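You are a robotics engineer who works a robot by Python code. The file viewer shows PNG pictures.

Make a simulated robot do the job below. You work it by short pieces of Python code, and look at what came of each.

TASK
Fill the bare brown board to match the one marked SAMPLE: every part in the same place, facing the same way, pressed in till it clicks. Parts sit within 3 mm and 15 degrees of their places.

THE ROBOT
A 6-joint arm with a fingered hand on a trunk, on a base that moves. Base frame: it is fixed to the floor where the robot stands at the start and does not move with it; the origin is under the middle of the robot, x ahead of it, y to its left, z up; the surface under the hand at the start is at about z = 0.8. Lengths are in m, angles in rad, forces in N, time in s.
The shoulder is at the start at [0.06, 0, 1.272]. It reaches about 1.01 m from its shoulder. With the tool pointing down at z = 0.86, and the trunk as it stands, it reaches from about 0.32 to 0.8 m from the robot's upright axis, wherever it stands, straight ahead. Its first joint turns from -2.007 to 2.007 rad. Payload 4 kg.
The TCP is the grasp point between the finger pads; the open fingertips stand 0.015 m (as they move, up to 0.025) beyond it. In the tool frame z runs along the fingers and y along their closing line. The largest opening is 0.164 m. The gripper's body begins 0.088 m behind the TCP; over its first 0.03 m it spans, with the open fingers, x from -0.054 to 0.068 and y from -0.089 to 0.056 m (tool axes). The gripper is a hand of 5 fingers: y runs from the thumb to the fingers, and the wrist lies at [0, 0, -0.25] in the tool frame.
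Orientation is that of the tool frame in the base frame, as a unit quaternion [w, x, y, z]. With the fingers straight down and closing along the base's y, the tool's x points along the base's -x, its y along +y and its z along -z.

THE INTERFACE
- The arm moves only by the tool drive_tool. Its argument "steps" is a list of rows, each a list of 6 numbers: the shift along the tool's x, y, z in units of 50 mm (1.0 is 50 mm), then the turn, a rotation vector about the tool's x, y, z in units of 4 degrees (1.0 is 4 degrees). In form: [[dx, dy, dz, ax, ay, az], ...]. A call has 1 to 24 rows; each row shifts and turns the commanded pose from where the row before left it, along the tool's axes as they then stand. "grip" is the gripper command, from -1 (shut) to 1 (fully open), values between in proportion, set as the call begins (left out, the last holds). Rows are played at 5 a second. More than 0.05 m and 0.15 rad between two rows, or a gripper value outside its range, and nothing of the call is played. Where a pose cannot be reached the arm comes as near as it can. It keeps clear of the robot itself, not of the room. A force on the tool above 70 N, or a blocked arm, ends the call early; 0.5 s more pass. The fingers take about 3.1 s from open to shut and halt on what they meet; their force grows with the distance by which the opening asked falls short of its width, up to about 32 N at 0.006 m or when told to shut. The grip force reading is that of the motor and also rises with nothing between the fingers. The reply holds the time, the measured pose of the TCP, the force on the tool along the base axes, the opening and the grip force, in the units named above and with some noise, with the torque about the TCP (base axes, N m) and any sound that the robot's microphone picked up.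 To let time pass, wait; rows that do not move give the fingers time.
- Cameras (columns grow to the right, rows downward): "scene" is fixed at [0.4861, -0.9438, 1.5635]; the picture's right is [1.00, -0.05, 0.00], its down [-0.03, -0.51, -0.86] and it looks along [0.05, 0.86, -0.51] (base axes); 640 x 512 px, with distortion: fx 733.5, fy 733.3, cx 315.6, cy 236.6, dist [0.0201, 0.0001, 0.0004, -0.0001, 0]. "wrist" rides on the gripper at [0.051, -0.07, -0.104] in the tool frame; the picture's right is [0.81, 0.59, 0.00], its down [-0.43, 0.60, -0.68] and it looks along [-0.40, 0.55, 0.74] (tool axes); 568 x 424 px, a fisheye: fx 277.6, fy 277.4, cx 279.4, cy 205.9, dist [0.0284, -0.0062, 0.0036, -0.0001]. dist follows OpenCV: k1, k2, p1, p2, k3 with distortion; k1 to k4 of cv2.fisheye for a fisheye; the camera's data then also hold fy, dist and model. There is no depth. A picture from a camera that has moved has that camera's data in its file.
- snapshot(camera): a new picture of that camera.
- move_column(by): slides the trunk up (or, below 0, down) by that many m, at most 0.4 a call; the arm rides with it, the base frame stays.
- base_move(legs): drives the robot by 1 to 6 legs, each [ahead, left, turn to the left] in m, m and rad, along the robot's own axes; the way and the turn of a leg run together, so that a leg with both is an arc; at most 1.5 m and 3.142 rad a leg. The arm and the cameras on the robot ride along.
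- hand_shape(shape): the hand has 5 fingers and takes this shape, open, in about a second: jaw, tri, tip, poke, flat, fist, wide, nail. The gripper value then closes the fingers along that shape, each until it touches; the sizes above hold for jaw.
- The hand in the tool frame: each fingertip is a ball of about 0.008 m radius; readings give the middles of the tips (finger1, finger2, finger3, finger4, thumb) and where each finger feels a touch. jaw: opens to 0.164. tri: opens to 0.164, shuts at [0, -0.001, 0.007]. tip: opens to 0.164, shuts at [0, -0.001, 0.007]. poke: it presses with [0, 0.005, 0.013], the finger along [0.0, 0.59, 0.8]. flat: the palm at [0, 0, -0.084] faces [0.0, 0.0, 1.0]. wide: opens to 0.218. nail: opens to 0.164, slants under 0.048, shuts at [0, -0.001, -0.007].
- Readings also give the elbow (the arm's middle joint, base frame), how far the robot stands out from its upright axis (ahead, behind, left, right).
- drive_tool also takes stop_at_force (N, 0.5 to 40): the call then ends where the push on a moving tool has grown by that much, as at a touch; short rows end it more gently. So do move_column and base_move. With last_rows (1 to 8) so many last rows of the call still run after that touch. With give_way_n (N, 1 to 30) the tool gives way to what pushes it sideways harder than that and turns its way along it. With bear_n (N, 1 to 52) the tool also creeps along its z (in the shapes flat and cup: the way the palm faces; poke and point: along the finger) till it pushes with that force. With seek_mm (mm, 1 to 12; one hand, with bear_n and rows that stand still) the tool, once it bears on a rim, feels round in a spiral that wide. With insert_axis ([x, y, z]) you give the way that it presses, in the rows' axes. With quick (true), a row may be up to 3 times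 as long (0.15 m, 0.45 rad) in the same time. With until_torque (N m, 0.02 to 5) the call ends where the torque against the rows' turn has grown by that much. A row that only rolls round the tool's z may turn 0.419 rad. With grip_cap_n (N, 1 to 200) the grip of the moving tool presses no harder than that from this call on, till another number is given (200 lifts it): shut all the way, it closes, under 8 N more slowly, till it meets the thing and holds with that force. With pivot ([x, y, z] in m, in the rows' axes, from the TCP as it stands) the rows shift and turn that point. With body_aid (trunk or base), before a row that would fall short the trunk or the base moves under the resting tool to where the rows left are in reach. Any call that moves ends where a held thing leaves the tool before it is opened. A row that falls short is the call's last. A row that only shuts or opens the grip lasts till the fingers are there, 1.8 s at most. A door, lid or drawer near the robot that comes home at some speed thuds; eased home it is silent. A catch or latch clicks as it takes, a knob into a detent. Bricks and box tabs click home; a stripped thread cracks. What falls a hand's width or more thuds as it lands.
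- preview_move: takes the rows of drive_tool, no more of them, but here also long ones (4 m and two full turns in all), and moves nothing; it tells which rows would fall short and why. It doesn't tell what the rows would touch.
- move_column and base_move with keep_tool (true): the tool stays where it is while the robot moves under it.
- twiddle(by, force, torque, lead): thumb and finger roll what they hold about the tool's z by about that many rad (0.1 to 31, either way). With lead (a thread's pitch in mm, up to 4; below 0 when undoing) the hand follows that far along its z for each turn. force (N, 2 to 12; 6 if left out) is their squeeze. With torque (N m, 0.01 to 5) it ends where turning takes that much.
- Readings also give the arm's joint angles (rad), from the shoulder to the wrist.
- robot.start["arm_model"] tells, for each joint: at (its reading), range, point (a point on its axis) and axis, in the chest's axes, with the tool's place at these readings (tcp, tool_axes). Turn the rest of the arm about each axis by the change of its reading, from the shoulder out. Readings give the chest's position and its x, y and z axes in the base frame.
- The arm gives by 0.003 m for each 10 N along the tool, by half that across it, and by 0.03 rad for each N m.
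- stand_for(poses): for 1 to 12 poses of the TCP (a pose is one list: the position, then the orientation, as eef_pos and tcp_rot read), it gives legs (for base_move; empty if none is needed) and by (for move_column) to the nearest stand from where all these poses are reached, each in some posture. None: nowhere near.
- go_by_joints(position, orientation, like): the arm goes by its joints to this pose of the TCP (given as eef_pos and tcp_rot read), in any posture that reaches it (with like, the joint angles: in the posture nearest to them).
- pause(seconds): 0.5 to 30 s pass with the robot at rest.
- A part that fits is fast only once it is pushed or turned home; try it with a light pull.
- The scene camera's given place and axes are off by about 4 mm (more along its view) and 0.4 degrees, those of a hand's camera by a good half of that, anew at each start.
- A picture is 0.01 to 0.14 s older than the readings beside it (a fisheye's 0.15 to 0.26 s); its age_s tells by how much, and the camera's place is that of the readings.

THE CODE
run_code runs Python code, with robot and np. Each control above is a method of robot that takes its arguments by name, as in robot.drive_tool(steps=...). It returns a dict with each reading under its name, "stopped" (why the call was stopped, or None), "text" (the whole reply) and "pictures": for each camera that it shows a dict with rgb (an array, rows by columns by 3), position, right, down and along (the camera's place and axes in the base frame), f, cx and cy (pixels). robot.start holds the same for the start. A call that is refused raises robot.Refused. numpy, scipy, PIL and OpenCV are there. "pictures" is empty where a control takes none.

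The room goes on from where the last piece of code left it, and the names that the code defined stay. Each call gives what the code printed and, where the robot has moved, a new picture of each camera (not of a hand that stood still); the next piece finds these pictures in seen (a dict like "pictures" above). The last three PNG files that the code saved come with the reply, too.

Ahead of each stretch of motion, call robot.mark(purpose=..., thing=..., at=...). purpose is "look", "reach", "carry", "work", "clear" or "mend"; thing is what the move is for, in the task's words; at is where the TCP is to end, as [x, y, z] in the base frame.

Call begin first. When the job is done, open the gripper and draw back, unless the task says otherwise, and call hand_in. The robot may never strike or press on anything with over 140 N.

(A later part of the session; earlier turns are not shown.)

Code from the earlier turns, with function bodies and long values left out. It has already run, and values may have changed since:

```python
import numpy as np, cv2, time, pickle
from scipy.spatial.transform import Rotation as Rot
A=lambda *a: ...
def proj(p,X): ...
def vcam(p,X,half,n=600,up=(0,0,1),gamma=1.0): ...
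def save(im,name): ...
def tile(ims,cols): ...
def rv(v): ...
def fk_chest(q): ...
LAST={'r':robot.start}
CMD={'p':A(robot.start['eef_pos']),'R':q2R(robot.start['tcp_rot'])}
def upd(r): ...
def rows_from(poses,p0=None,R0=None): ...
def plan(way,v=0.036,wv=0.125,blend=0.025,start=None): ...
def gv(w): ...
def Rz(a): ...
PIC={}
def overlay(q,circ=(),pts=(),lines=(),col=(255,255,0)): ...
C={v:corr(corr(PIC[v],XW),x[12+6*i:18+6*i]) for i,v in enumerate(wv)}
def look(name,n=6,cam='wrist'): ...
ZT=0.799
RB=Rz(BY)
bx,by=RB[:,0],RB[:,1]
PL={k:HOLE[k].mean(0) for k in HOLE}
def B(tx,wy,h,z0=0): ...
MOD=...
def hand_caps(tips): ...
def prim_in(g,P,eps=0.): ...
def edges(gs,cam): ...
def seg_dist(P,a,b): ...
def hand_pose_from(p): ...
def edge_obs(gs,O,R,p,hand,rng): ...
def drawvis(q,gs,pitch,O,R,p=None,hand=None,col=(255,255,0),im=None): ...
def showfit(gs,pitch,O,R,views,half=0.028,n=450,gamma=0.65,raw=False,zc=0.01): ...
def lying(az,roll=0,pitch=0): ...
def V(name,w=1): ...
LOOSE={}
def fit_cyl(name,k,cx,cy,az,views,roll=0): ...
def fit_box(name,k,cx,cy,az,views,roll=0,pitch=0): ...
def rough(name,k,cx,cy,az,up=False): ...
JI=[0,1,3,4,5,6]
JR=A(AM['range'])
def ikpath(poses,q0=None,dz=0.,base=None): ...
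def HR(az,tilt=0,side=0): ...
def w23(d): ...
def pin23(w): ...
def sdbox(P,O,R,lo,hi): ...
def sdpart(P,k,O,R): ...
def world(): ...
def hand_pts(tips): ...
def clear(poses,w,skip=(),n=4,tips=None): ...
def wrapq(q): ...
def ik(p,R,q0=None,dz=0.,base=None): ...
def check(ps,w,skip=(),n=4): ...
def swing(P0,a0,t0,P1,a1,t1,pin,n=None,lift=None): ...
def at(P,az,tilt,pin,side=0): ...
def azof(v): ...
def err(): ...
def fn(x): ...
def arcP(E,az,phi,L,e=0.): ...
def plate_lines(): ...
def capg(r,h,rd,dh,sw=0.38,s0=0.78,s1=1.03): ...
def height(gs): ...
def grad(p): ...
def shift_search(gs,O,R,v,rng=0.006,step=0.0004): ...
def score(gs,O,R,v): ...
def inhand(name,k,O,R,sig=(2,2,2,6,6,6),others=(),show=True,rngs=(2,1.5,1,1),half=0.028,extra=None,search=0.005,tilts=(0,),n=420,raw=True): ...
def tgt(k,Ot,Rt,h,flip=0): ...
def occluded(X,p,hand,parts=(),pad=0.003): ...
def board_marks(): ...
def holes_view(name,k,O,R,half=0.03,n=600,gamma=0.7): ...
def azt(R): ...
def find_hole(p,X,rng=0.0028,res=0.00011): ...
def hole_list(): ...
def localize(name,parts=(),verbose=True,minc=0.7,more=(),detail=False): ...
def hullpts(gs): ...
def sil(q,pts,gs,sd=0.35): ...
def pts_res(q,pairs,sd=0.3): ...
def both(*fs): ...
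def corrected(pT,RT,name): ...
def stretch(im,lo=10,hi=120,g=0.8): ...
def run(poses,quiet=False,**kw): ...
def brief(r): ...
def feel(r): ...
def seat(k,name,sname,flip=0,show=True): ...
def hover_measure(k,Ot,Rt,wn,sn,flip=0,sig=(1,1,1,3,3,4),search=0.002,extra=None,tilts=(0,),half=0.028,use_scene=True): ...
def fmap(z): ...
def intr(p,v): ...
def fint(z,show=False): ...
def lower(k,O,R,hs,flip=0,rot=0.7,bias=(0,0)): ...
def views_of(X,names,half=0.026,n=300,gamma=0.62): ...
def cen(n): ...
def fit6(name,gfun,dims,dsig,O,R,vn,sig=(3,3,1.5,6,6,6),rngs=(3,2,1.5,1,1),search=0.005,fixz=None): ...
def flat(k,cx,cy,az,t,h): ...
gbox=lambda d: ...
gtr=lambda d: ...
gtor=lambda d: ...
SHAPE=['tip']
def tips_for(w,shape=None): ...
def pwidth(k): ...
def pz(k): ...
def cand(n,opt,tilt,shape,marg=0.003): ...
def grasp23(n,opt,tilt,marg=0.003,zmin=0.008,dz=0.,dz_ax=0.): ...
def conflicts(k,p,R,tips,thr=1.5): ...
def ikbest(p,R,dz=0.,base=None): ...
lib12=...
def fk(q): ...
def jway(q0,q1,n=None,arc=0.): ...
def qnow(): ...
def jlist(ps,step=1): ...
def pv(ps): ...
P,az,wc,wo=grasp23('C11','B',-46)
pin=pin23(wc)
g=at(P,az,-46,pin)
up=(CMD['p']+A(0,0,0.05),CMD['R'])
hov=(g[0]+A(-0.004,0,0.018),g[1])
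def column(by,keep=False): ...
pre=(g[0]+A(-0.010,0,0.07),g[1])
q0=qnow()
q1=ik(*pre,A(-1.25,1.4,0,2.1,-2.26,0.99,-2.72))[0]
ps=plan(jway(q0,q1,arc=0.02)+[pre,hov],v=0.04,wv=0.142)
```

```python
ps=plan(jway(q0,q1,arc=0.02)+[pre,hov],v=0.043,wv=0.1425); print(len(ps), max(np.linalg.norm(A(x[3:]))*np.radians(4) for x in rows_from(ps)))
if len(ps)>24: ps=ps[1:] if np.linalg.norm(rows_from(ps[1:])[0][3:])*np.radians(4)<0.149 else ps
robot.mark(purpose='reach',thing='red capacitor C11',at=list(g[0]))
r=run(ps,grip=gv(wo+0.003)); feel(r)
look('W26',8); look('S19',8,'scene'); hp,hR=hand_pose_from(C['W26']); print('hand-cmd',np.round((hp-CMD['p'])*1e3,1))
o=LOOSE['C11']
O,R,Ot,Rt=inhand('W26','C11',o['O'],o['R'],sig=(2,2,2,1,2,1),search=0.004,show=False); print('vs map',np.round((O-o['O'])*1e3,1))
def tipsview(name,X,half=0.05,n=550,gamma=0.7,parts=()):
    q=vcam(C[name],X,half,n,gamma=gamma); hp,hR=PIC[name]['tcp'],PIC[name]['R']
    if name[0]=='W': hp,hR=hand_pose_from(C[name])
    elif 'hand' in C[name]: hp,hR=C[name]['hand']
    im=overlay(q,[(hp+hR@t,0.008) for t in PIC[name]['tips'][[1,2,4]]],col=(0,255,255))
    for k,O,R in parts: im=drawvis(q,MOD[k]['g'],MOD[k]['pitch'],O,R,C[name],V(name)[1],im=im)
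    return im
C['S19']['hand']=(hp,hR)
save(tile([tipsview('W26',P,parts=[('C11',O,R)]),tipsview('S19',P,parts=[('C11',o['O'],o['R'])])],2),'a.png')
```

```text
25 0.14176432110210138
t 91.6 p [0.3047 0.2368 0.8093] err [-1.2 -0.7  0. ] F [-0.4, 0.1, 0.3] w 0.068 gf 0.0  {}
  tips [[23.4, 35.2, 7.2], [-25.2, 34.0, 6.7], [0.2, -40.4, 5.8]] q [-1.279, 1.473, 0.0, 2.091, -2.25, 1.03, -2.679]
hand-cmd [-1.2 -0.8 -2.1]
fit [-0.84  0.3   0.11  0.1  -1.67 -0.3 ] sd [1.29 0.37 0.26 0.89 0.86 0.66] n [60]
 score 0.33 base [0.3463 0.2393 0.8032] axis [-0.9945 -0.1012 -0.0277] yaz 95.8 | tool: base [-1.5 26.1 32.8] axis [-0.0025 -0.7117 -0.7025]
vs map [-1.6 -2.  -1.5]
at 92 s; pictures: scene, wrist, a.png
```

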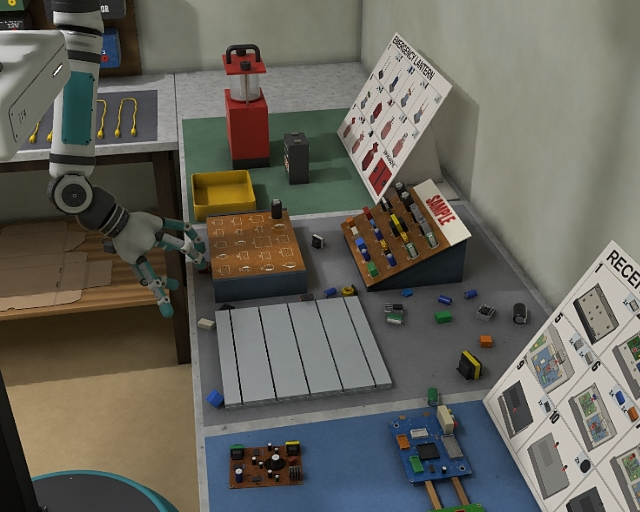

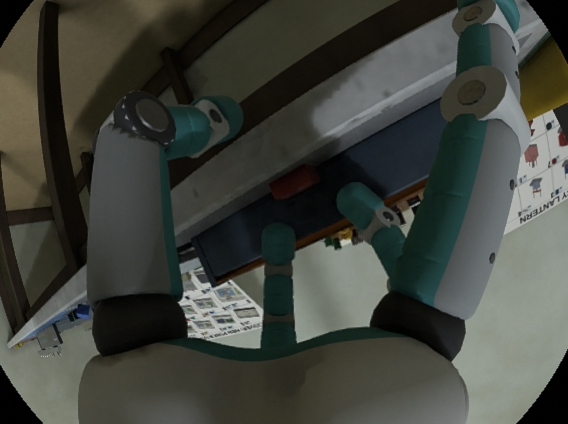

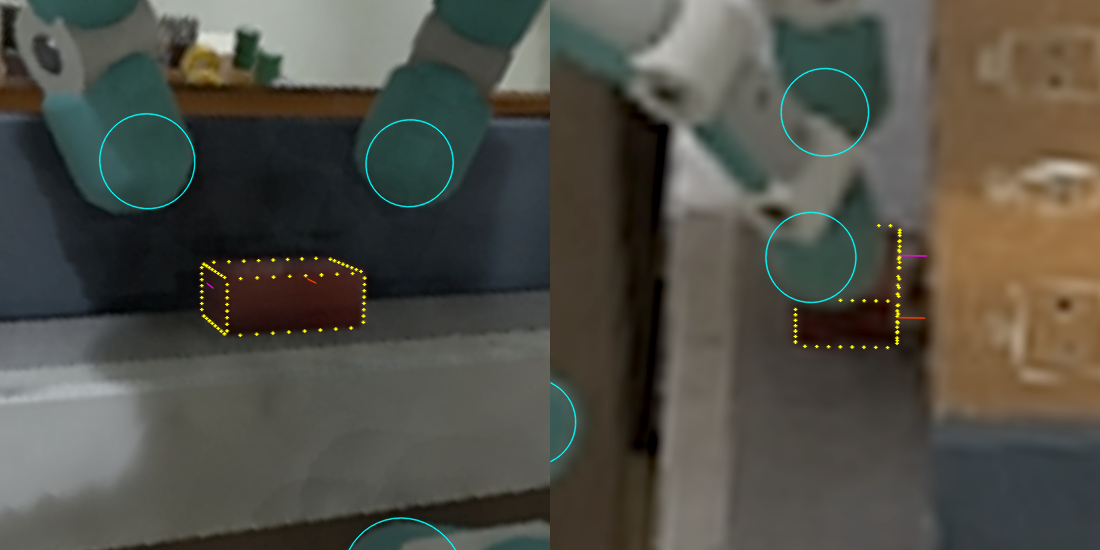

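```python
bias=A(0.0012,0.0012,-0.0005)
w1=wc+0.007
g1=at(P-bias,az,-46,pin23(w1))
ps=[(g1[0]+A(-0.002,0,0.011),g1[1]),(g1[0]+A(0,0,0.006),g1[1])]+[(g1[0]+A(0,0,z),g1[1]) for z in (0.0035,0.002,0.001,0,-0.001,-0.002,-0.003)]
r=run(ps,grip=gv(w1),grip_cap_n=3,stop_at_force=2); feel(r); print('cmd pinch height',(CMD['p']+CMD['R']@pin23(w1))[2]-ZT)
look('W27',8); look('S20',8,'scene'); hp,hR=hand_pose_from(C['W27']); print('hand-cmd',np.round((hp-CMD['p'])*1e3,1))
O,R,Ot,Rt=inhand('W27','C11',o['O'],o['R'],sig=(1,2,2,1,1,1),search=0.004,show=False); print('vs map',np.round((O-o['O'])*1e3,1))
print('tips in part',np.round((hp+PIC['W27']['tips'][[1,2]]@hR.T-O)@R*1e3,1))
C['S20']['hand']=(hp+o['O']-O,hR)
save(tile([tipsview('W27',P,half=0.04,parts=[('C11',O,R)]),tipsview('S20',P,half=0.04,parts=[('C11',o['O'],o['R'])])],2),'a.png')
```

```text
t 93.7 p [0.3052 0.2361 0.7911] err [-1.5 -0.   0. ] F [0.3, -0.6, 0.4] w 0.0614 gf 0.1 STOP stopped in row 7: the force on the tool changed by as much as was asked; the commanded pos {'touch': {3: [-27.0, 28.6, 16.1]}}
  tips [[23.5, 31.3, 7.0], [-23.1, 30.8, 6.8], [-0.5, -39.5, 6.1]] q [-1.272, 1.522, 0.0, 2.04, -2.253, 1.03, -2.681]
cmd pinch height 0.009852667868781029
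hand-cmd [-1.2 -0.9 -0.4]
fit [-0.02 -0.22  0.31  0.03  0.41 -0.25] sd [0.98 0.38 0.12 0.98 0.64 0.61] n [33]
 score 0.37 base [0.3475 0.2387 0.8068] axis [-0.9949 -0.1002  0.0086] yaz 95.7 | tool: base [-0.7 40.7 19.4] axis [-0.0017 -0.6845 -0.729 ]
vs map [-0.5 -2.6  2. ]
tips in part [[  1.6  24.2  15.4]
 [  1.4 -22.4  16. ]]
at 94 s; pictures: scene, wrist, a.png
```

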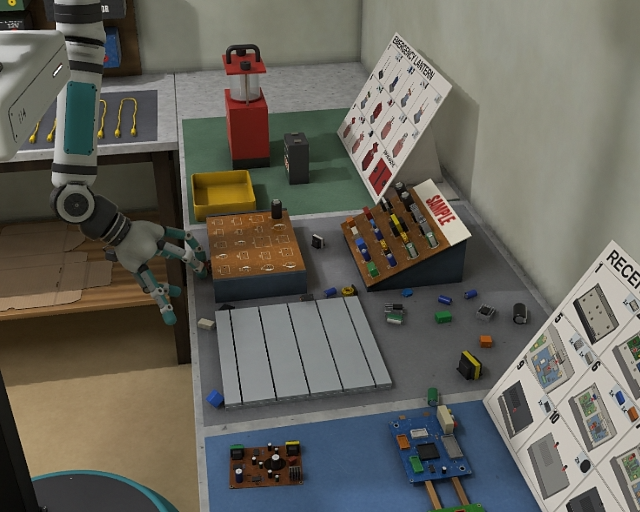

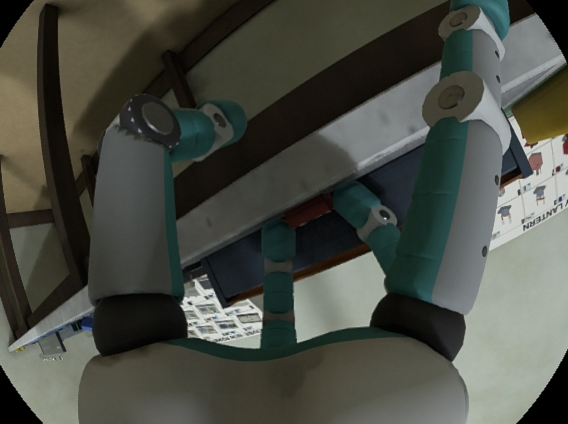

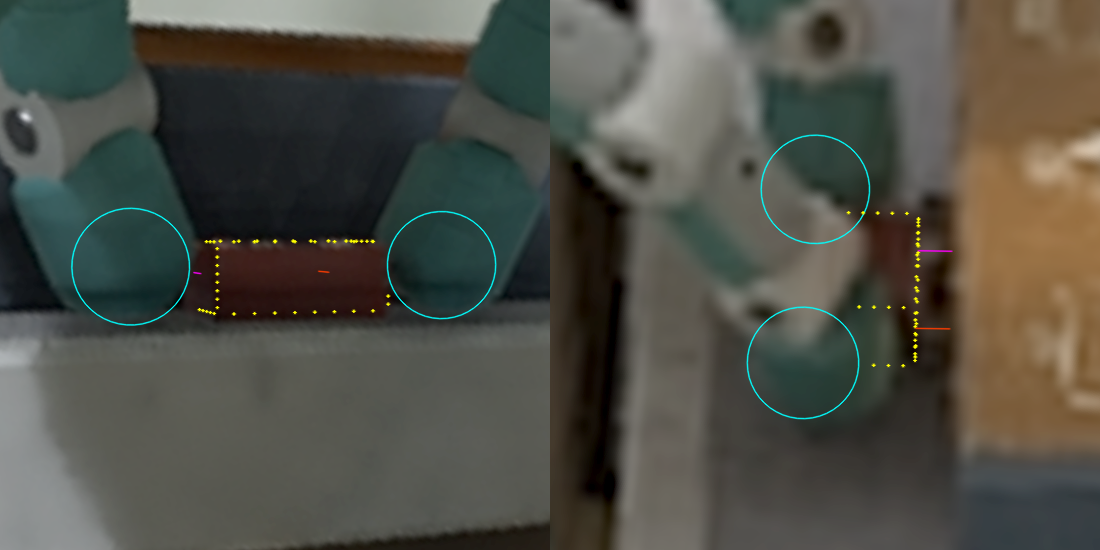

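```python
def squeeze(w0,w1,hold=2,dz=0.,**kw):
    """close from w0 to w1 and move the hand so that the pinch line stays where it is"""
    d=CMD['R']@(pin23(w0)-pin23(w1))+A(0,0,dz); p0=CMD['p'].copy(); n=max(2,int(round(np.linalg.norm(d)/0.0016)))
    r=run([(p0+d*(i+1)/n,CMD['R']) for i in range(n)]+[(p0+d,CMD['R'])]*hold,grip=gv(w1),**kw); feel(r); return r
r=squeeze(w1,wc,hold=0,dz=0.0003)
wh=wc-0.009
r=squeeze(wc,wh)
look('W28',6); hp,hR=hand_pose_from(C['W28'])
O,R,Ot,Rt=inhand('W28','C11',hp+hR@(Ot-A(0,0.0064,0)),o['R'],sig=(1,2,2,1,1,1),search=0.003,show=False)
save(tipsview('W28',P,half=0.04,parts=[('C11',O,R)]),'a.png')
```

```text
t 95.2 p [0.308  0.2361 0.7921] err [-0.7 -0.2 -1.3] F [-0.2, 0.3, 0.9] w 0.0572 gf 0.0  {'touch': {2: [21.2, 25.4, 12.8], 3: [-23.4, 26.3, 14.8]}}
  tips [[20.1, 27.9, 6.4], [-22.1, 29.4, 6.3], [-0.2, -36.3, 6.1]] q [-1.264, 1.517, 0.0, 2.044, -2.26, 1.031, -2.686]
t 96.6 p [0.3107 0.2369 0.7946] err [-0.5  0.3 -1.5] F [0.1, 0.1, -0.1] w 0.0526 gf 2.8  {'mean force': [0.05, -0.2, 0.07], 'touch': {2: [13.0, 25.1, 6.2], 3: [-13.6, 26.0, 5.9]}}
  tips [[19.8, 26.0, 5.7], [-19.7, 24.8, 6.1], [0.3, -30.9, 4.8]] q [-1.255, 1.51, 0.0, 2.049, -2.265, 1.033, -2.691]
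fit [-0.2   0.16 -0.18 -0.08 -0.36  0.1 ] sd [0.98 0.67 0.19 0.99 0.8  0.79] n [21]
 score 0.38 base [0.3482 0.2407 0.8054] axis [-0.9952 -0.0982 -0.0049] yaz 95.6 | tool: base [-0.3 34.2 19.3] axis [ 0.0035 -0.6954 -0.7185]
at 98 s; pictures: scene, wrist, a.png
```

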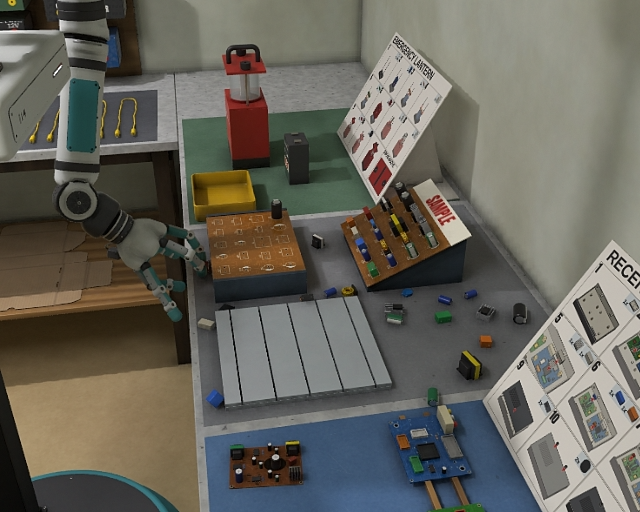

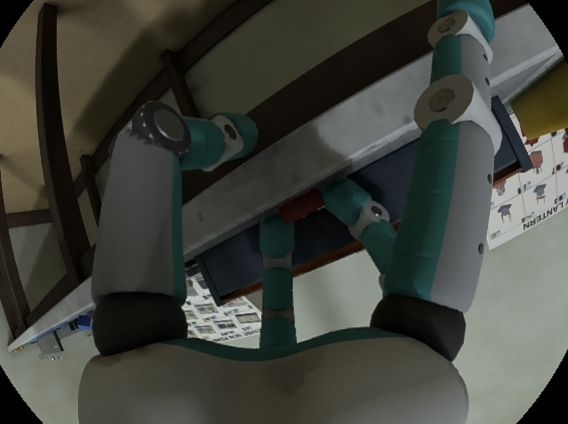

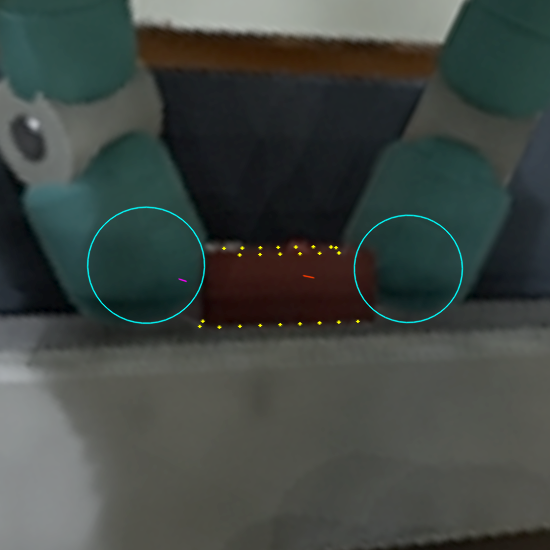

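```python
held=LOOSE.pop('C11')
def best_flip(k,Ot,Rt,azw):
    return min((0,180),key=lambda f:abs((azt(tgt(k,Ot,Rt,0,f)[1])[0]-azw+180)%360-180))
Ot=Ot+hR.T@(-R[:,2]*0.0-R[:,2]*-0.0015)
fl=best_flip('C11',Ot,Rt,187); pT,RT=tgt('C11',Ot,Rt,0.0105,fl); pT=pT-A(0.0012,0.001,0); print(fl,azt(RT))
up=(CMD['p']+A(-0.006,0,0.085),CMD['R']); pre=(pT+A(0,0,0.035),RT)
q0=ik(*up)[0]; q1=ik(*pre,A(-1.03,1.1,0,1.9,-2.12,0.64,-0.14))[0]
ps=plan([(CMD['p']+A(-0.002,0,0.02),CMD['R']),up]+jway(q0,q1,arc=0.012)+[pre,(pT,RT)],v=0.04,wv=0.1425,blend=0.02)
check(ps,0.048); pv(ps); print([round(float((p+R_@Ot)[2]),3) for p,R_ in ps])
```

```text
180 (-173.48640101050083, 44.06473931558886)
27 rows; q [-1.06  1.16  0.    1.99 -2.2   0.78  0.02] err 0.0 worst (np.float64(0.29), 3, array([-1.26,  1.24,  0.  ,  2.28, -2.24,  1.  , -2.56]))
  clear [(2.4, 'table', 'th.0', 0), (13.5, 'board', 'f2.0', 0), (30.3, 'bin', 'f4.0', 18), (36.3, 'bC1', 'th.0', 26)]
  preview: every row is in reach
[0.821, 0.853, 0.891, 0.896, 0.899, 0.901, 0.903, 0.904, 0.905, 0.905, 0.905, 0.905, 0.904, 0.903, 0.901, 0.9, 0.898, 0.897, 0.895, 0.894, 0.892, 0.891, 0.89, 0.89, 0.89, 0.867, 0.855]
at 101 s; pictures: scene, wrist
```

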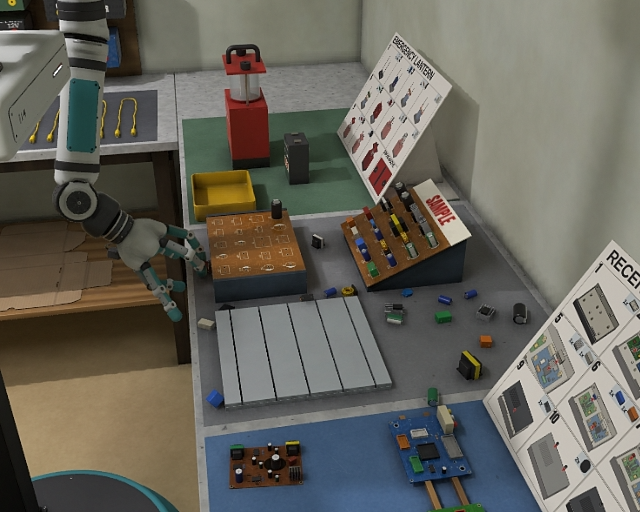

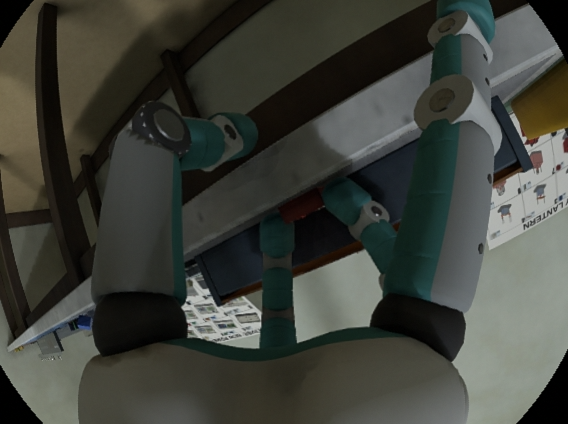

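```python
robot.mark(purpose='carry',thing='red capacitor C11',at=list(pT))
ps=plan([(CMD['p']+A(-0.007,0,0.012),CMD['R']),(up[0]+A(-0.003,0,0),up[1])]+jway(q0,q1,arc=0.012)+[pre,(pT,RT)],v=0.04,wv=0.1425,blend=0.012)
ps=[(CMD['p']+A(-0.003,0,0.003),CMD['R'])]+ps
print(len(ps),clear(ps,0.048))
r=run(ps[:4]); feel(r)
if not r['stopped'] and 'touch' in r:
    r=run(ps[4:]); feel(r)
    O,R,Ot,Rt=hover_measure('C11',Ot,Rt,'W29','S21',flip=fl,sig=(1.5,2,2,3,3,2),search=0.004)
```

```text
28 [(4.0, 'table', 'th.0', 0), (15.2, 'board', 'f2.0', 0), (30.4, 'bin', 'f4.0', 19), (36.3, 'bC1', 'th.0', 27)]
t 102.3 p [0.3017 0.235  0.8801] err [-1.3 -2.1  0.2] F [0.7, 0.0, -0.9] w 0.0526 gf 2.9  {'touch': {2: [13.1, 25.1, 5.8], 3: [-12.9, 25.8, 5.9]}}
  tips [[19.7, 24.9, 6.1], [-19.7, 24.8, 6.1], [0.3, -30.9, 4.8]] q [-1.286, 1.265, 0.0, 2.285, -2.241, 1.016, -2.674]
t 107.7 p [0.412  0.3458 0.8882] err [-0.2 -0.7 -3. ] F [0.3, 0.1, 0.2] w 0.0526 gf 2.8  {'touch': {2: [13.5, 25.1, 6.2], 3: [-13.2, 25.8, 5.8]}}
  tips [[19.7, 24.9, 6.1], [-19.7, 24.8, 6.1], [0.3, -30.9, 4.8]] q [-1.066, 1.164, 0.0, 2.002, -2.21, 0.785, 0.028]
localize n 17 ['C10', 'C19', 'C2', 'D7', 'J16', 'L14', 'L6', 'Q3', 'Q4', 'T8', 'V12'] shift mm [ 0.96 -0.01 -0.2 ] rot mrad [-0.5 -2.9  1.1] px med 0.10 max 0.55
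hand-cmd [ 1.7  0.9 -1.7]
fit [-0.24 -0.11  0.36 -0.12  1.97 -1.6 ] sd [0.2  1.84 1.41 2.82 0.79 0.93] n [19, 12]
 score 0.54 base [0.4025 0.3464 0.8537] axis [-0.0362 -0.0091  0.9992] yaz -84.5 | tool: base [-0.4 33.1 17.7] axis [ 0.0053 -0.6703 -0.742 ]
off mm [ 0.3 -0.   9.2] pins [0.4 0.  4.2] rot deg [ 0.3 -2.1 -1.4]
at 115 s; pictures: scene, wrist, a.png
```

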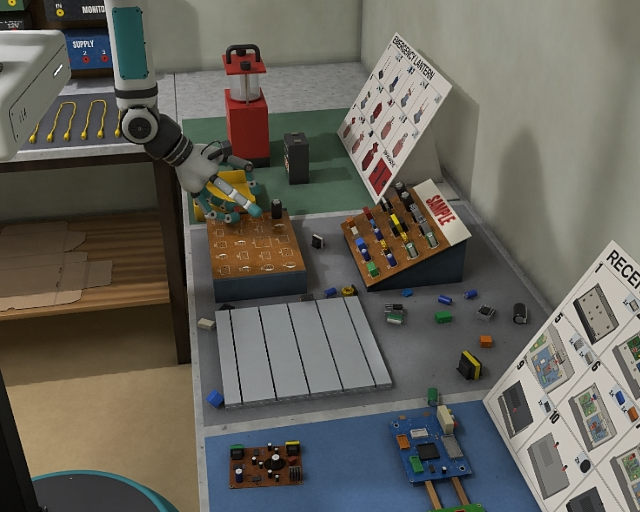

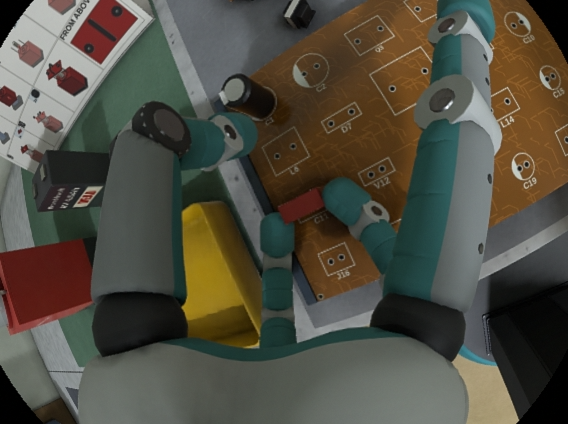

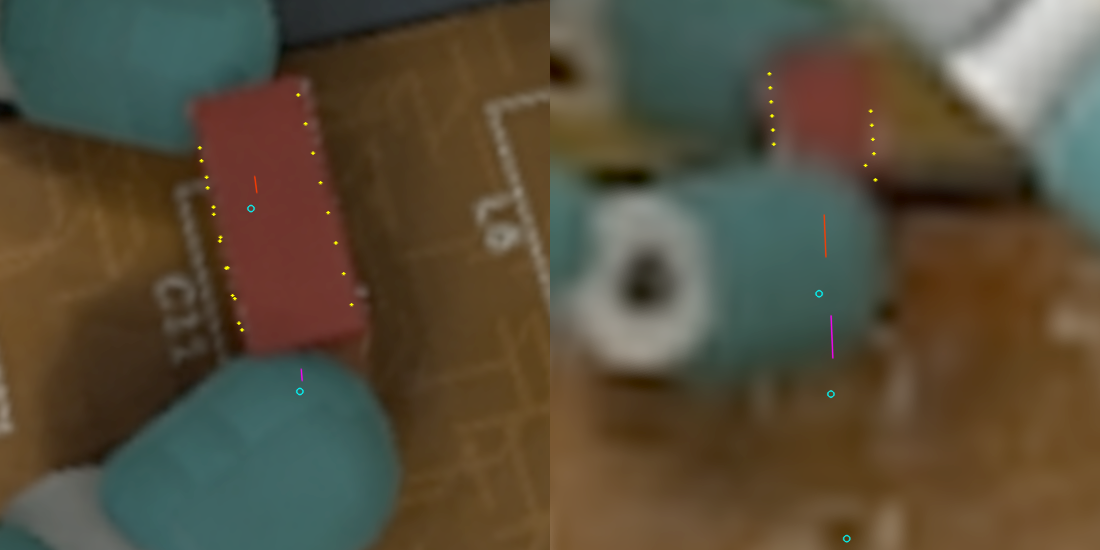

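```python
lib13=r'''
def fingermask(p):
    if 'FM' not in p:
        hsv=cv2.cvtColor(cv2.GaussianBlur(p['rgb'],(0,0),0.6),cv2.COLOR_RGB2HSV).astype(float); H=hsv[...,0]*2
        teal=(H>160)&(H<193)&(hsv[...,1]>70); white=(hsv[...,1]<60)&(hsv[...,2]>60)
        p['FM']=(teal.astype(np.float32),white.astype(np.float32))
    return p['FM']
def visible(gs,Pm,O,R,p,hand=None):
    cam=R.T@(p['position']-O)*1e3; d=cam-Pm; d/=np.linalg.norm(d,axis=1)[:,None]
    S=Pm[:,None]+d[:,None]*np.r_[0,np.arange(0.4,45,0.6)][None,:,None]; ok=np.ones(len(Pm),bool)
    for g in gs: ok&=~prim_in(g,S,0.05).any(1)
    if hand is not None:
        hp,hR,tips=hand; fish=p['model']=='fisheye'
        S=Pm[:,None]+d[:,None]*np.arange(1.5,125 if fish else 300,2.5)[None,:,None]; S=(O+S/1e3@R.T-hp)@hR
        dm=np.full(len(Pm),1.); dj=np.full(len(Pm),1.)
        for j,(a,b,r) in enumerate(hand_caps(tips)[:15 if fish else 18]):
            e=(seg_dist(S,a,b)-r).min(1); dm=np.minimum(dm,e)
            if j%3 or j>=15: dj=np.minimum(dj,e)
        u=proj(p,O+Pm/1e3@R.T); c=proj(p,O+R[:,2]*height(gs)/2e3); v=c-u; v/=np.linalg.norm(v,axis=1)[:,None]+1e-9
        teal,white=fingermask(p); m=(u+v*(2.0 if fish else 1.2)).astype(np.float32)[None]
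        ft=cv2.remap(teal,m[...,0],m[...,1],cv2.INTER_LINEAR)[0]>0.4; fw=cv2.remap(white,m[...,0],m[...,1],cv2.INTER_LINEAR)[0]>0.4
        ok&=~((dm<(-0.005 if fish else -0.003))|((dm<0.004)&ft)|((dj<0.002)&fw))
    return ok
'''
open('lib13.py','w').write(lib13); exec(lib13)
MOD['C11']['g']=[B(10.4,25.5,18.3)]
hp,hR=hand_pose_from(C['W29'])
O,R,Ot,Rt=inhand('W29','C11',O,R,sig=(1,1.5,1.5,3,3,2),others=['S21'],show=False,search=0.002,tilts=(-4,0,4))
print(np.round(RB.T@(O-PL['C11'])*1e3,1),np.round(np.degrees(Rot.from_matrix(RB.T@R@Rz(fl).T).as_rotvec()),1))
qa=vcam(C['W29'],O+A(0,0,0.01),0.02,600,gamma=0.6)
save(tile([qa['rgb'],drawvis(qa,MOD['C11']['g'],21,O,R,C['W29'],V('W29')[1]),holes_view('S21','C11',O,R,half=0.03,n=600)],3),'a.png')
```

```text
score 0.57 base [0.4028 0.3456 0.8541] axis [-0.0218  0.0153  0.9996] yaz -83.9 | tool: base [ 0.4 32.7 17.6] axis [-0.0173 -0.6828 -0.7303]
[ 0.4 -0.8  9.6] [-1.  -1.1 -0.8]
at 115 s; pictures: a.png
```

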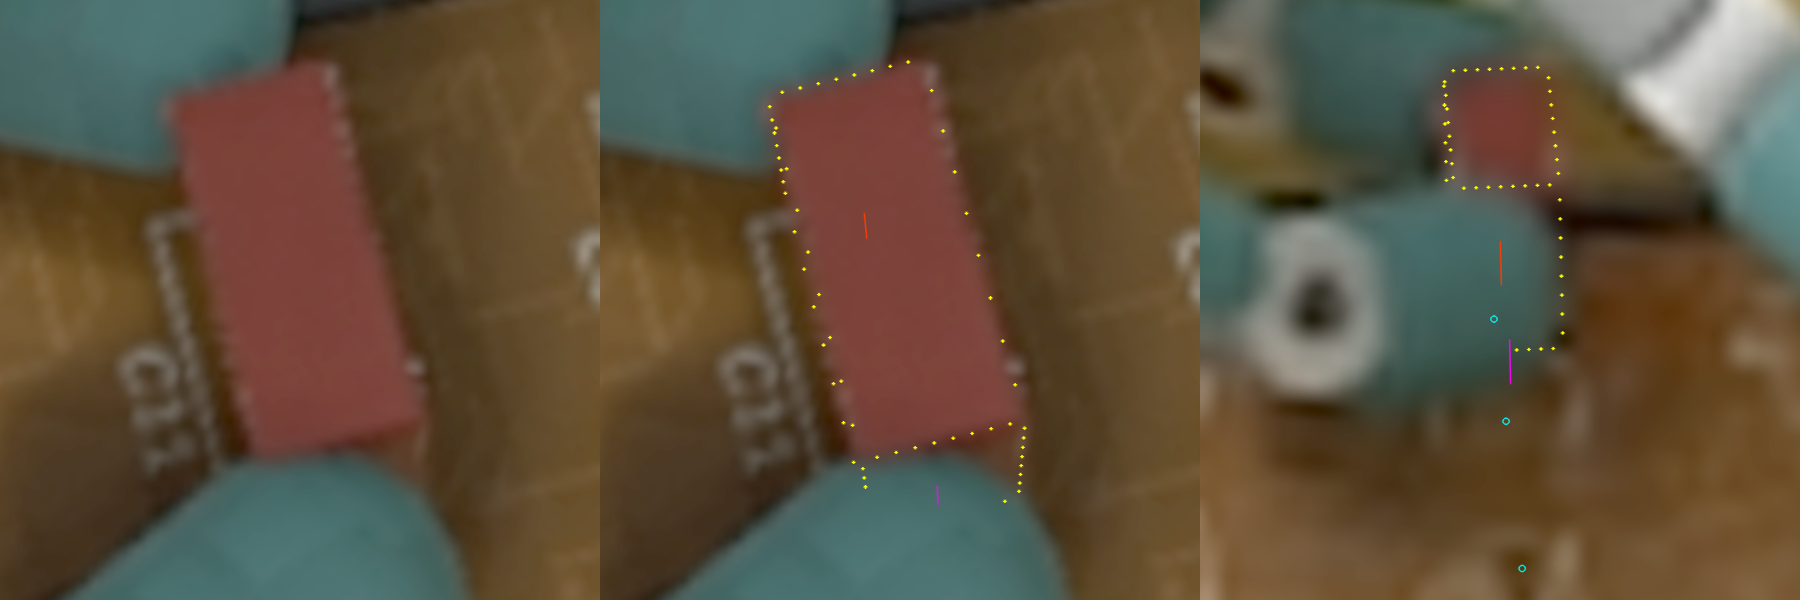

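```python
def press(k,O,R,flip,h0,hend=-0.0045,F=7,bias=(0,0),rot=0.5):
    hs=[h0-0.001,min(h0-0.002,0.0066),0.0056]+list(np.arange(0.0044,hend-1e-6,-0.0013))
    ps=lower(k,O,R,hs,flip,rot,bias); robot.mark(purpose='work',thing=k,at=list(ps[-1][0]))
    r=run(ps+[ps[-1]],stop_at_force=F); feel(r); z=(CMD['p'][2]-ps[-1][0][2]+hs[-1])*1e3; print('  reached %.1f'%z, r.get('heard'))
    ST['zero']=(ps[-1][0]-A(0,0,hs[-1]),ps[-1][1]); return r
ST={}
r=press('C11',O,R,fl,0.0096,bias=(-0.15,-0.2))
look('W30',8); look('S22',6,'scene'); localize('W30',[('C11',PL['C11'],RB)]); x=seat('C11','W30','S22',fl)
```

```text
t 117.9 p [0.4114 0.3464 0.8764] err [-0.5 -0.5 -1.7] F [0.3, 0.0, 1.0] w 0.0522 gf 3.4  {'touch': {2: [13.2, 24.5, 4.7], 3: [-13.0, 24.7, 4.5]}}
  tips [[19.1, 24.4, 4.8], [-18.5, 24.7, 5.7], [0.3, -30.9, 4.8]] q [-1.061, 1.194, 0.0, 1.981, -2.241, 0.784, 0.051]
  reached -3.4 None
localize n 16 ['C19', 'C2', 'D7', 'J16', 'L14', 'L6', 'Q3', 'T8', 'V12'] shift mm [1.99 0.09 0.3 ] rot mrad [-1.2 -2.1 -0. ] px med 0.11 max 0.56
seat C11 gap 4.1 tilt -1.7 -2.9 off -0.1 0.4 yaw 1.5 score 0.68
at 124 s; pictures: scene, wrist, a.png
```

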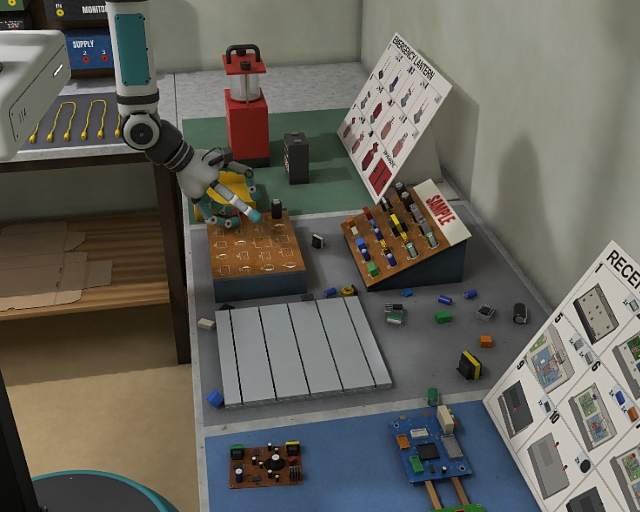

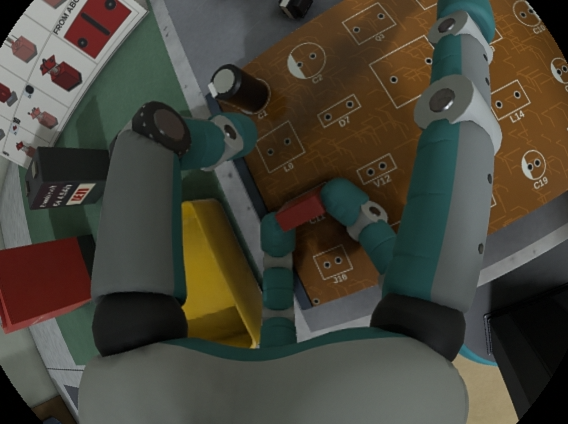

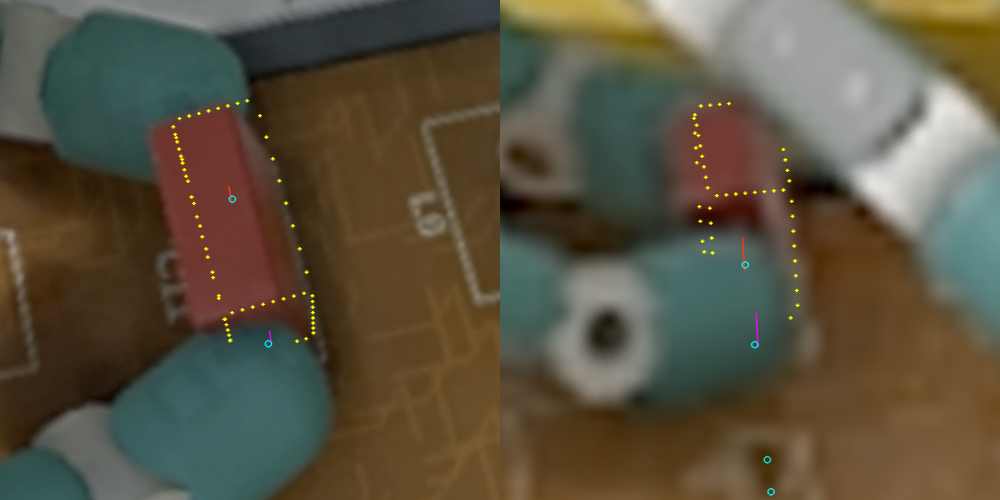

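```python
look('W30',16); localize('W30',[('C11',PL['C11'],RB)]); look('S22',12,'scene'); hp,hR=hand_pose_from(C['W30'])
R1=rv(-by*np.radians(15))@RB@Rz(fl)
O,R,Ot,Rt=inhand('W30','C11',PL['C11']+A(0.001,0,0.004),R1,sig=(1.5,1.5,2,3,5,3),others=['S22'],show=False,search=0.003,tilts=(-6,0,6))
print(np.round(RB.T@(O-PL['C11'])*1e3,1),'pins',np.round(RB.T@(O-R[:,2]*0.005-PL['C11'])*1e3,1),np.round(np.degrees(Rot.from_matrix(RB.T@R@Rz(fl).T).as_rotvec()),1))
print('tips in part',np.round((hp+PIC['W30']['tips'][[1,2]]@hR.T-O)@R*1e3,1), 'hand-cmd',hp-CMD['p'])
qa=vcam(C['W30'],O+A(0,0,0.01),0.02,600,gamma=0.6)
save(tile([qa['rgb'],drawvis(qa,MOD['C11']['g'],21,O,R,C['W30'],V('W30')[1]),holes_view('S22','C11',O,R,half=0.03,n=600)],3),'a.png')
```

```text
localize n 16 ['C19', 'C2', 'D7', 'J16', 'L14', 'L6', 'Q3', 'T8', 'V12'] shift mm [1.96 0.07 0.28] rot mrad [-1.2 -2.3 -0.1] px med 0.10 max 0.58
 score 0.51 base [0.4035 0.3475 0.849 ] axis [-0.3285 -0.0417  0.9436] yaz -82.8 | tool: base [-0.1 26.6 13.7] axis [-0.0079 -0.4136 -0.9104]
[1.4 1.  4.5] pins [ 3.   1.  -0.2] [  0.1 -19.3   0.3]
tips in part [[  1.7  19.2   8.9]
 [  1.5 -18.4   8.2]] hand-cmd [ 0.0013  0.0015 -0.0008]
at 135 s; pictures: a.png
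```

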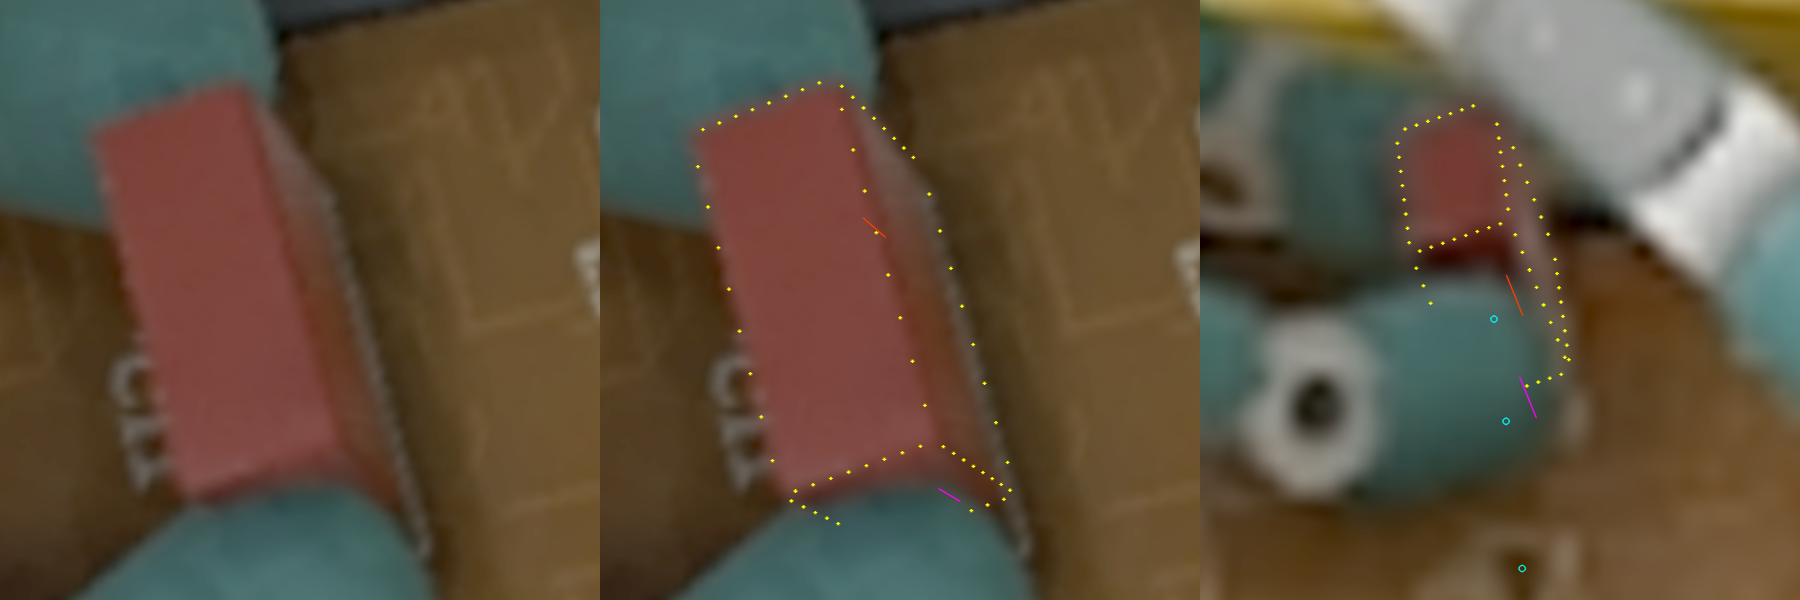

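```python
robot.mark(purpose='mend',thing='red capacitor C11',at=list(PL['C11']+A(0,0,0.03)))
pT,RT=corrected(*tgt('C11',Ot-A(0,0.002,0.0005),Rt,0.0075,fl),'W30')
p0=CMD['p'].copy()
r=run([(p0+A(0,0,0.003),CMD['R'])],quiet=True)
r=run(plan([(p0+A(0,0,0.0045),CMD['R']),(pT+A(0,0,0.0015),RT),(pT,RT)],v=0.006,wv=0.09,blend=0.002),grip=gv(0.04),grip_cap_n=7); feel(r)
O,R,Ot,Rt=hover_measure('C11',Ot-A(0,0.002,0.0005),Rt,'W31','S23',flip=fl,sig=(1,1.5,1.5,3,3,2),search=0.004,tilts=(-4,0,4),half=0.022)
```

```text
t 138.4 p [0.417  0.3456 0.874 ] err [-0.8 -1.  -1. ] F [-0.4, -0.3, 0.0] w 0.0449 gf 7.4  {'touch': {2: [13.1, 20.3, 6.8], 3: [-12.8, 20.6, 6.5]}}
  tips [[18.4, 19.8, 6.1], [-19.1, 21.5, 4.9], [0.4, -23.3, 4.2]] q [-0.913, 1.089, 0.0, 1.936, -2.147, 0.349, -0.218]
localize n 14 ['C19', 'C2', 'D7', 'J16', 'L14', 'L6', 'L9', 'T8', 'V12'] shift mm [ 2.27 -0.86 -0.26] rot mrad [-3.  -2.1 -1.2] px med 0.08 max 0.44
hand-cmd [ 1.7  1.3 -1.5]
 score 0.52 base [0.4039 0.3466 0.8525] axis [ 0.0452 -0.0098  0.999 ] yaz -81.6 | tool: base [-0.4 22.8 12.7] axis [ 0.0054 -0.4498 -0.8932]
off mm [1.7 0.1 8. ] pins [1.5 0.1 3. ] rot deg [0.9 2.5 1.6]
at 138 s; pictures: scene, wrist, a.png
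```

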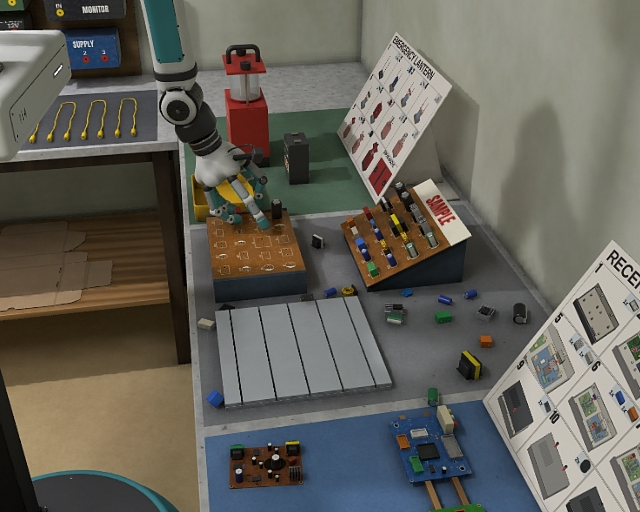

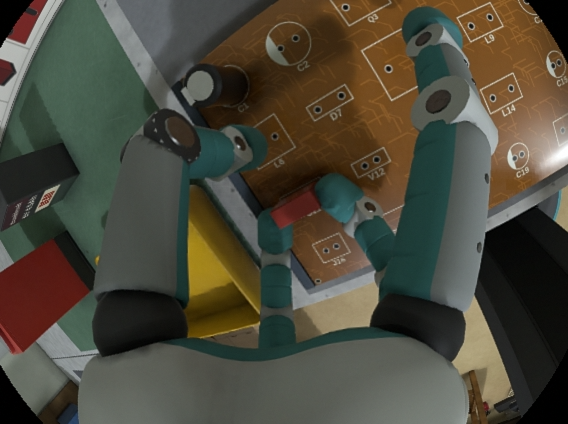

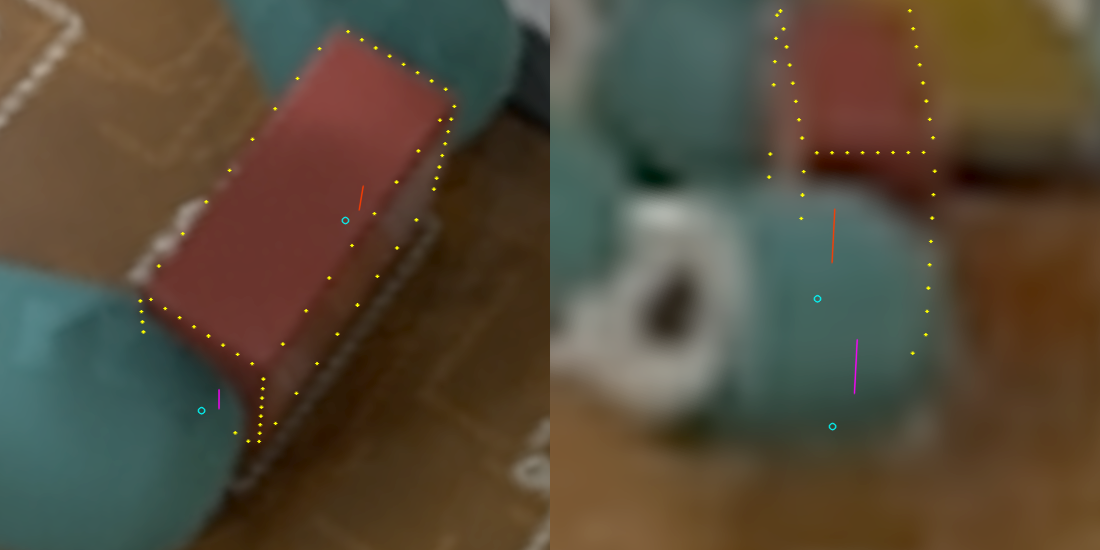

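```python
def enter(k,O,R,flip,h0,hend=0.003,bias=(0,0),rot=0.5,hold=4):
    hs=[h0-0.0006,min(h0-0.0015,0.0062),0.0052,0.0041,hend]
    ps=lower(k,O,R,hs,flip,rot,bias); robot.mark(purpose='work',thing=k,at=list(ps[-1][0]))
    ST['zero']=(ps[-1][0]-A(0,0,hend),ps[-1][1])
    r=run(ps+[ps[-1]]*hold); return r
def state(k,Ot,Rt,wn,flip,sn=None,show=True,tilts=(0,),half=0.022):
    look(wn,8); localize(wn,[(k,PL[k],RB)]); hp,hR=hand_pose_from(C[wn])
    if sn: look(sn,6,'scene')
    O,R,Ot2,Rt2=inhand(wn,k,hp+hR@Ot,hR@Rt,sig=(1,1.2,1.5,3,3,2),others=[sn] if sn else [],show=False,search=0.002,tilts=tilts)
    print('off',np.round(RB.T@(O-PL[k])*1e3,1),'pins',np.round(RB.T@(O-R[:,2]*0.005-PL[k])*1e3,1),'rot',np.round(np.degrees(Rot.from_matrix(RB.T@R@Rz(flip).T).as_rotvec()),1),'slip',np.round(RB.T@hR@(Ot2-Ot)*1e3,1),'hand-cmd',np.round((hp-CMD['p'])*1e3,1))
    if show: save(tile([holes_view(n,k,O,R,half=half,n=480) for n in (wn,sn) if n],2 if sn else 1),'a.png')
    return O,R,Ot2,Rt2
r=enter('C11',O,R,fl,0.008,bias=(-0.2,0))
O,R,Ot2,Rt2=state('C11',Ot,Rt,'W32',fl,'S24')
```

```text
t 140.3 p [0.4151 0.3446 0.8698] err [-0.4 -1.5 -0.5] F [0.0, -0.3, 0.1] w 0.0449 gf 7.1  {'mean force': [-0.02, 0.11, -0.06], 'touch': {2: [12.9, 19.4, 6.5], 3: [-13.0, 20.2, 5.6]}}
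localize n 13 ['C19', 'C2', 'D7', 'J16', 'L14', 'L6', 'L9', 'T8', 'V12'] shift mm [ 2.52 -0.25 -0.74] rot mrad [-0.6 -2.1 -1.1] px med 0.08 max 0.47
fit [ 0.12  0.23 -0.37 -0.35  0.38  0.01] sd [0.15 0.24 0.43 0.92 0.68 0.54] n [61, 48]
 score 0.53 base [0.4019 0.3467 0.8478] axis [ 0.0121 -0.0144  0.9998] yaz -83.0 | tool: base [-0.7 22.8 13.1] axis [ 0.0116 -0.4439 -0.8959]
off [-0.3  0.4  3.3] pins [-0.3  0.5 -1.7] rot [0.9 0.6 0.1] slip [ 0.2  0.3 -0.4] hand-cmd [ 1.3  1.3 -0.8]
at 140 s; pictures: scene, wrist, a.png
```

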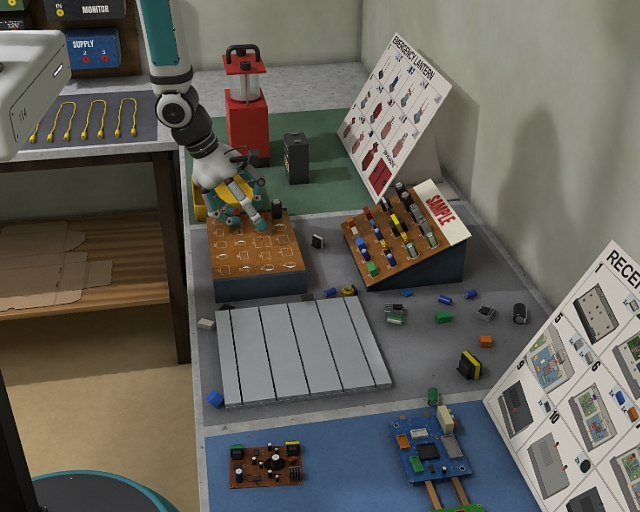

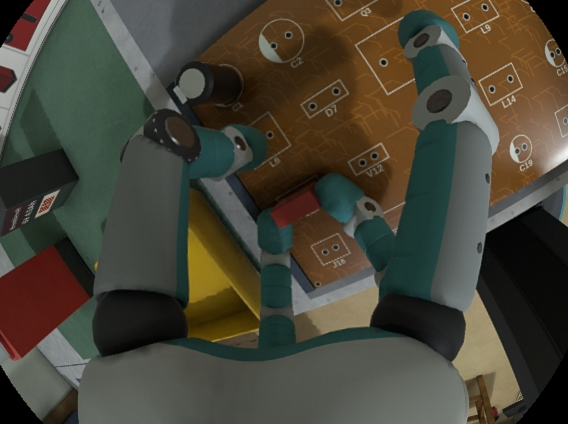

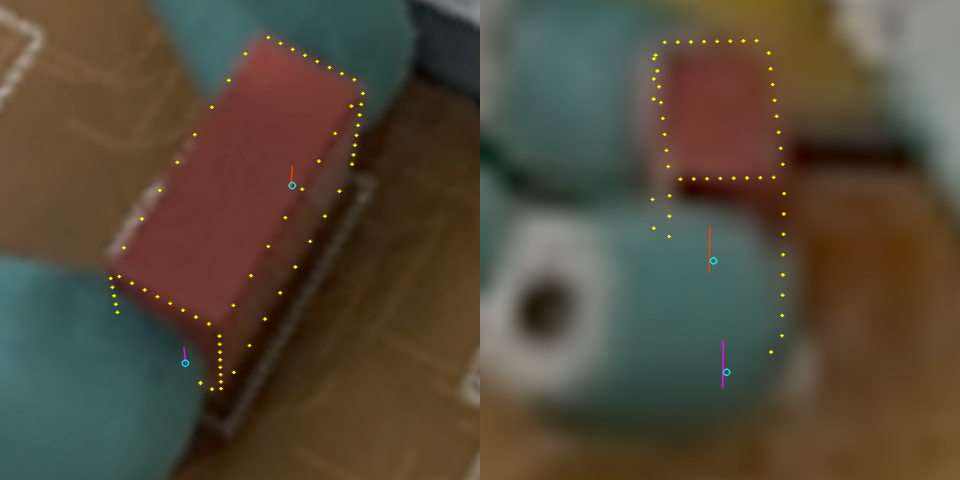

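```python
def push(hs,hold=3,**kw):
    p,R_=ST['zero']; ps=[(p+A(0,0,h/1e3),R_) for h in hs]; return run(ps+[ps[-1]]*hold,**kw)
r=push([1.8,0.6,-0.6,-1.8,-3.0]); feel(r)
O,R,Ot2,Rt2=state('C11',Ot,Rt,'W33',fl,'S25',show=False)
```

```text
t 142.0 p [0.415  0.3458 0.8652] err [-0.5 -0.3  0.9] F [-1.4, -0.5, 4.3] w 0.0449 gf 7.0  {'mean force': [-1.47, -0.09, 3.75], 'touch': {2: [12.6, 19.5, 9.9], 3: [-13.5, 19.6, 10.1]}, 'heard': 'snap'}
  tips [[18.2, 18.9, 3.7], [-17.6, 20.0, 4.0], [0.4, -23.3, 4.2]] q [-0.932, 1.117, 0.0, 1.923, -2.129, 0.384, -0.192]
localize n 13 ['C19', 'C2', 'D7', 'J16', 'L14', 'L6', 'L9', 'T8', 'V12'] shift mm [ 1.55 -0.93 -0.93] rot mrad [-2.3 -1.2 -1.3] px med 0.08 max 0.45
fit [ 0.61 -0.28  1.14 -0.77  2.42  0.  ] sd [0.16 0.25 0.44 0.93 0.71 0.56] n [58, 46]
 score 0.51 base [0.4023 0.3469 0.8454] axis [-0.0191 -0.0266  0.9995] yaz -83.0 | tool: base [-0.6 21.5 11.9] axis [ 0.02   -0.4119 -0.911 ]
off [0.1 0.5 0.9] pins [ 0.2  0.6 -4.1] rot [ 1.4 -1.3  0.1] slip [0.9 0.1 1.3] hand-cmd [1.  1.5 1.1]
at 142 s; pictures: scene, wrist
```

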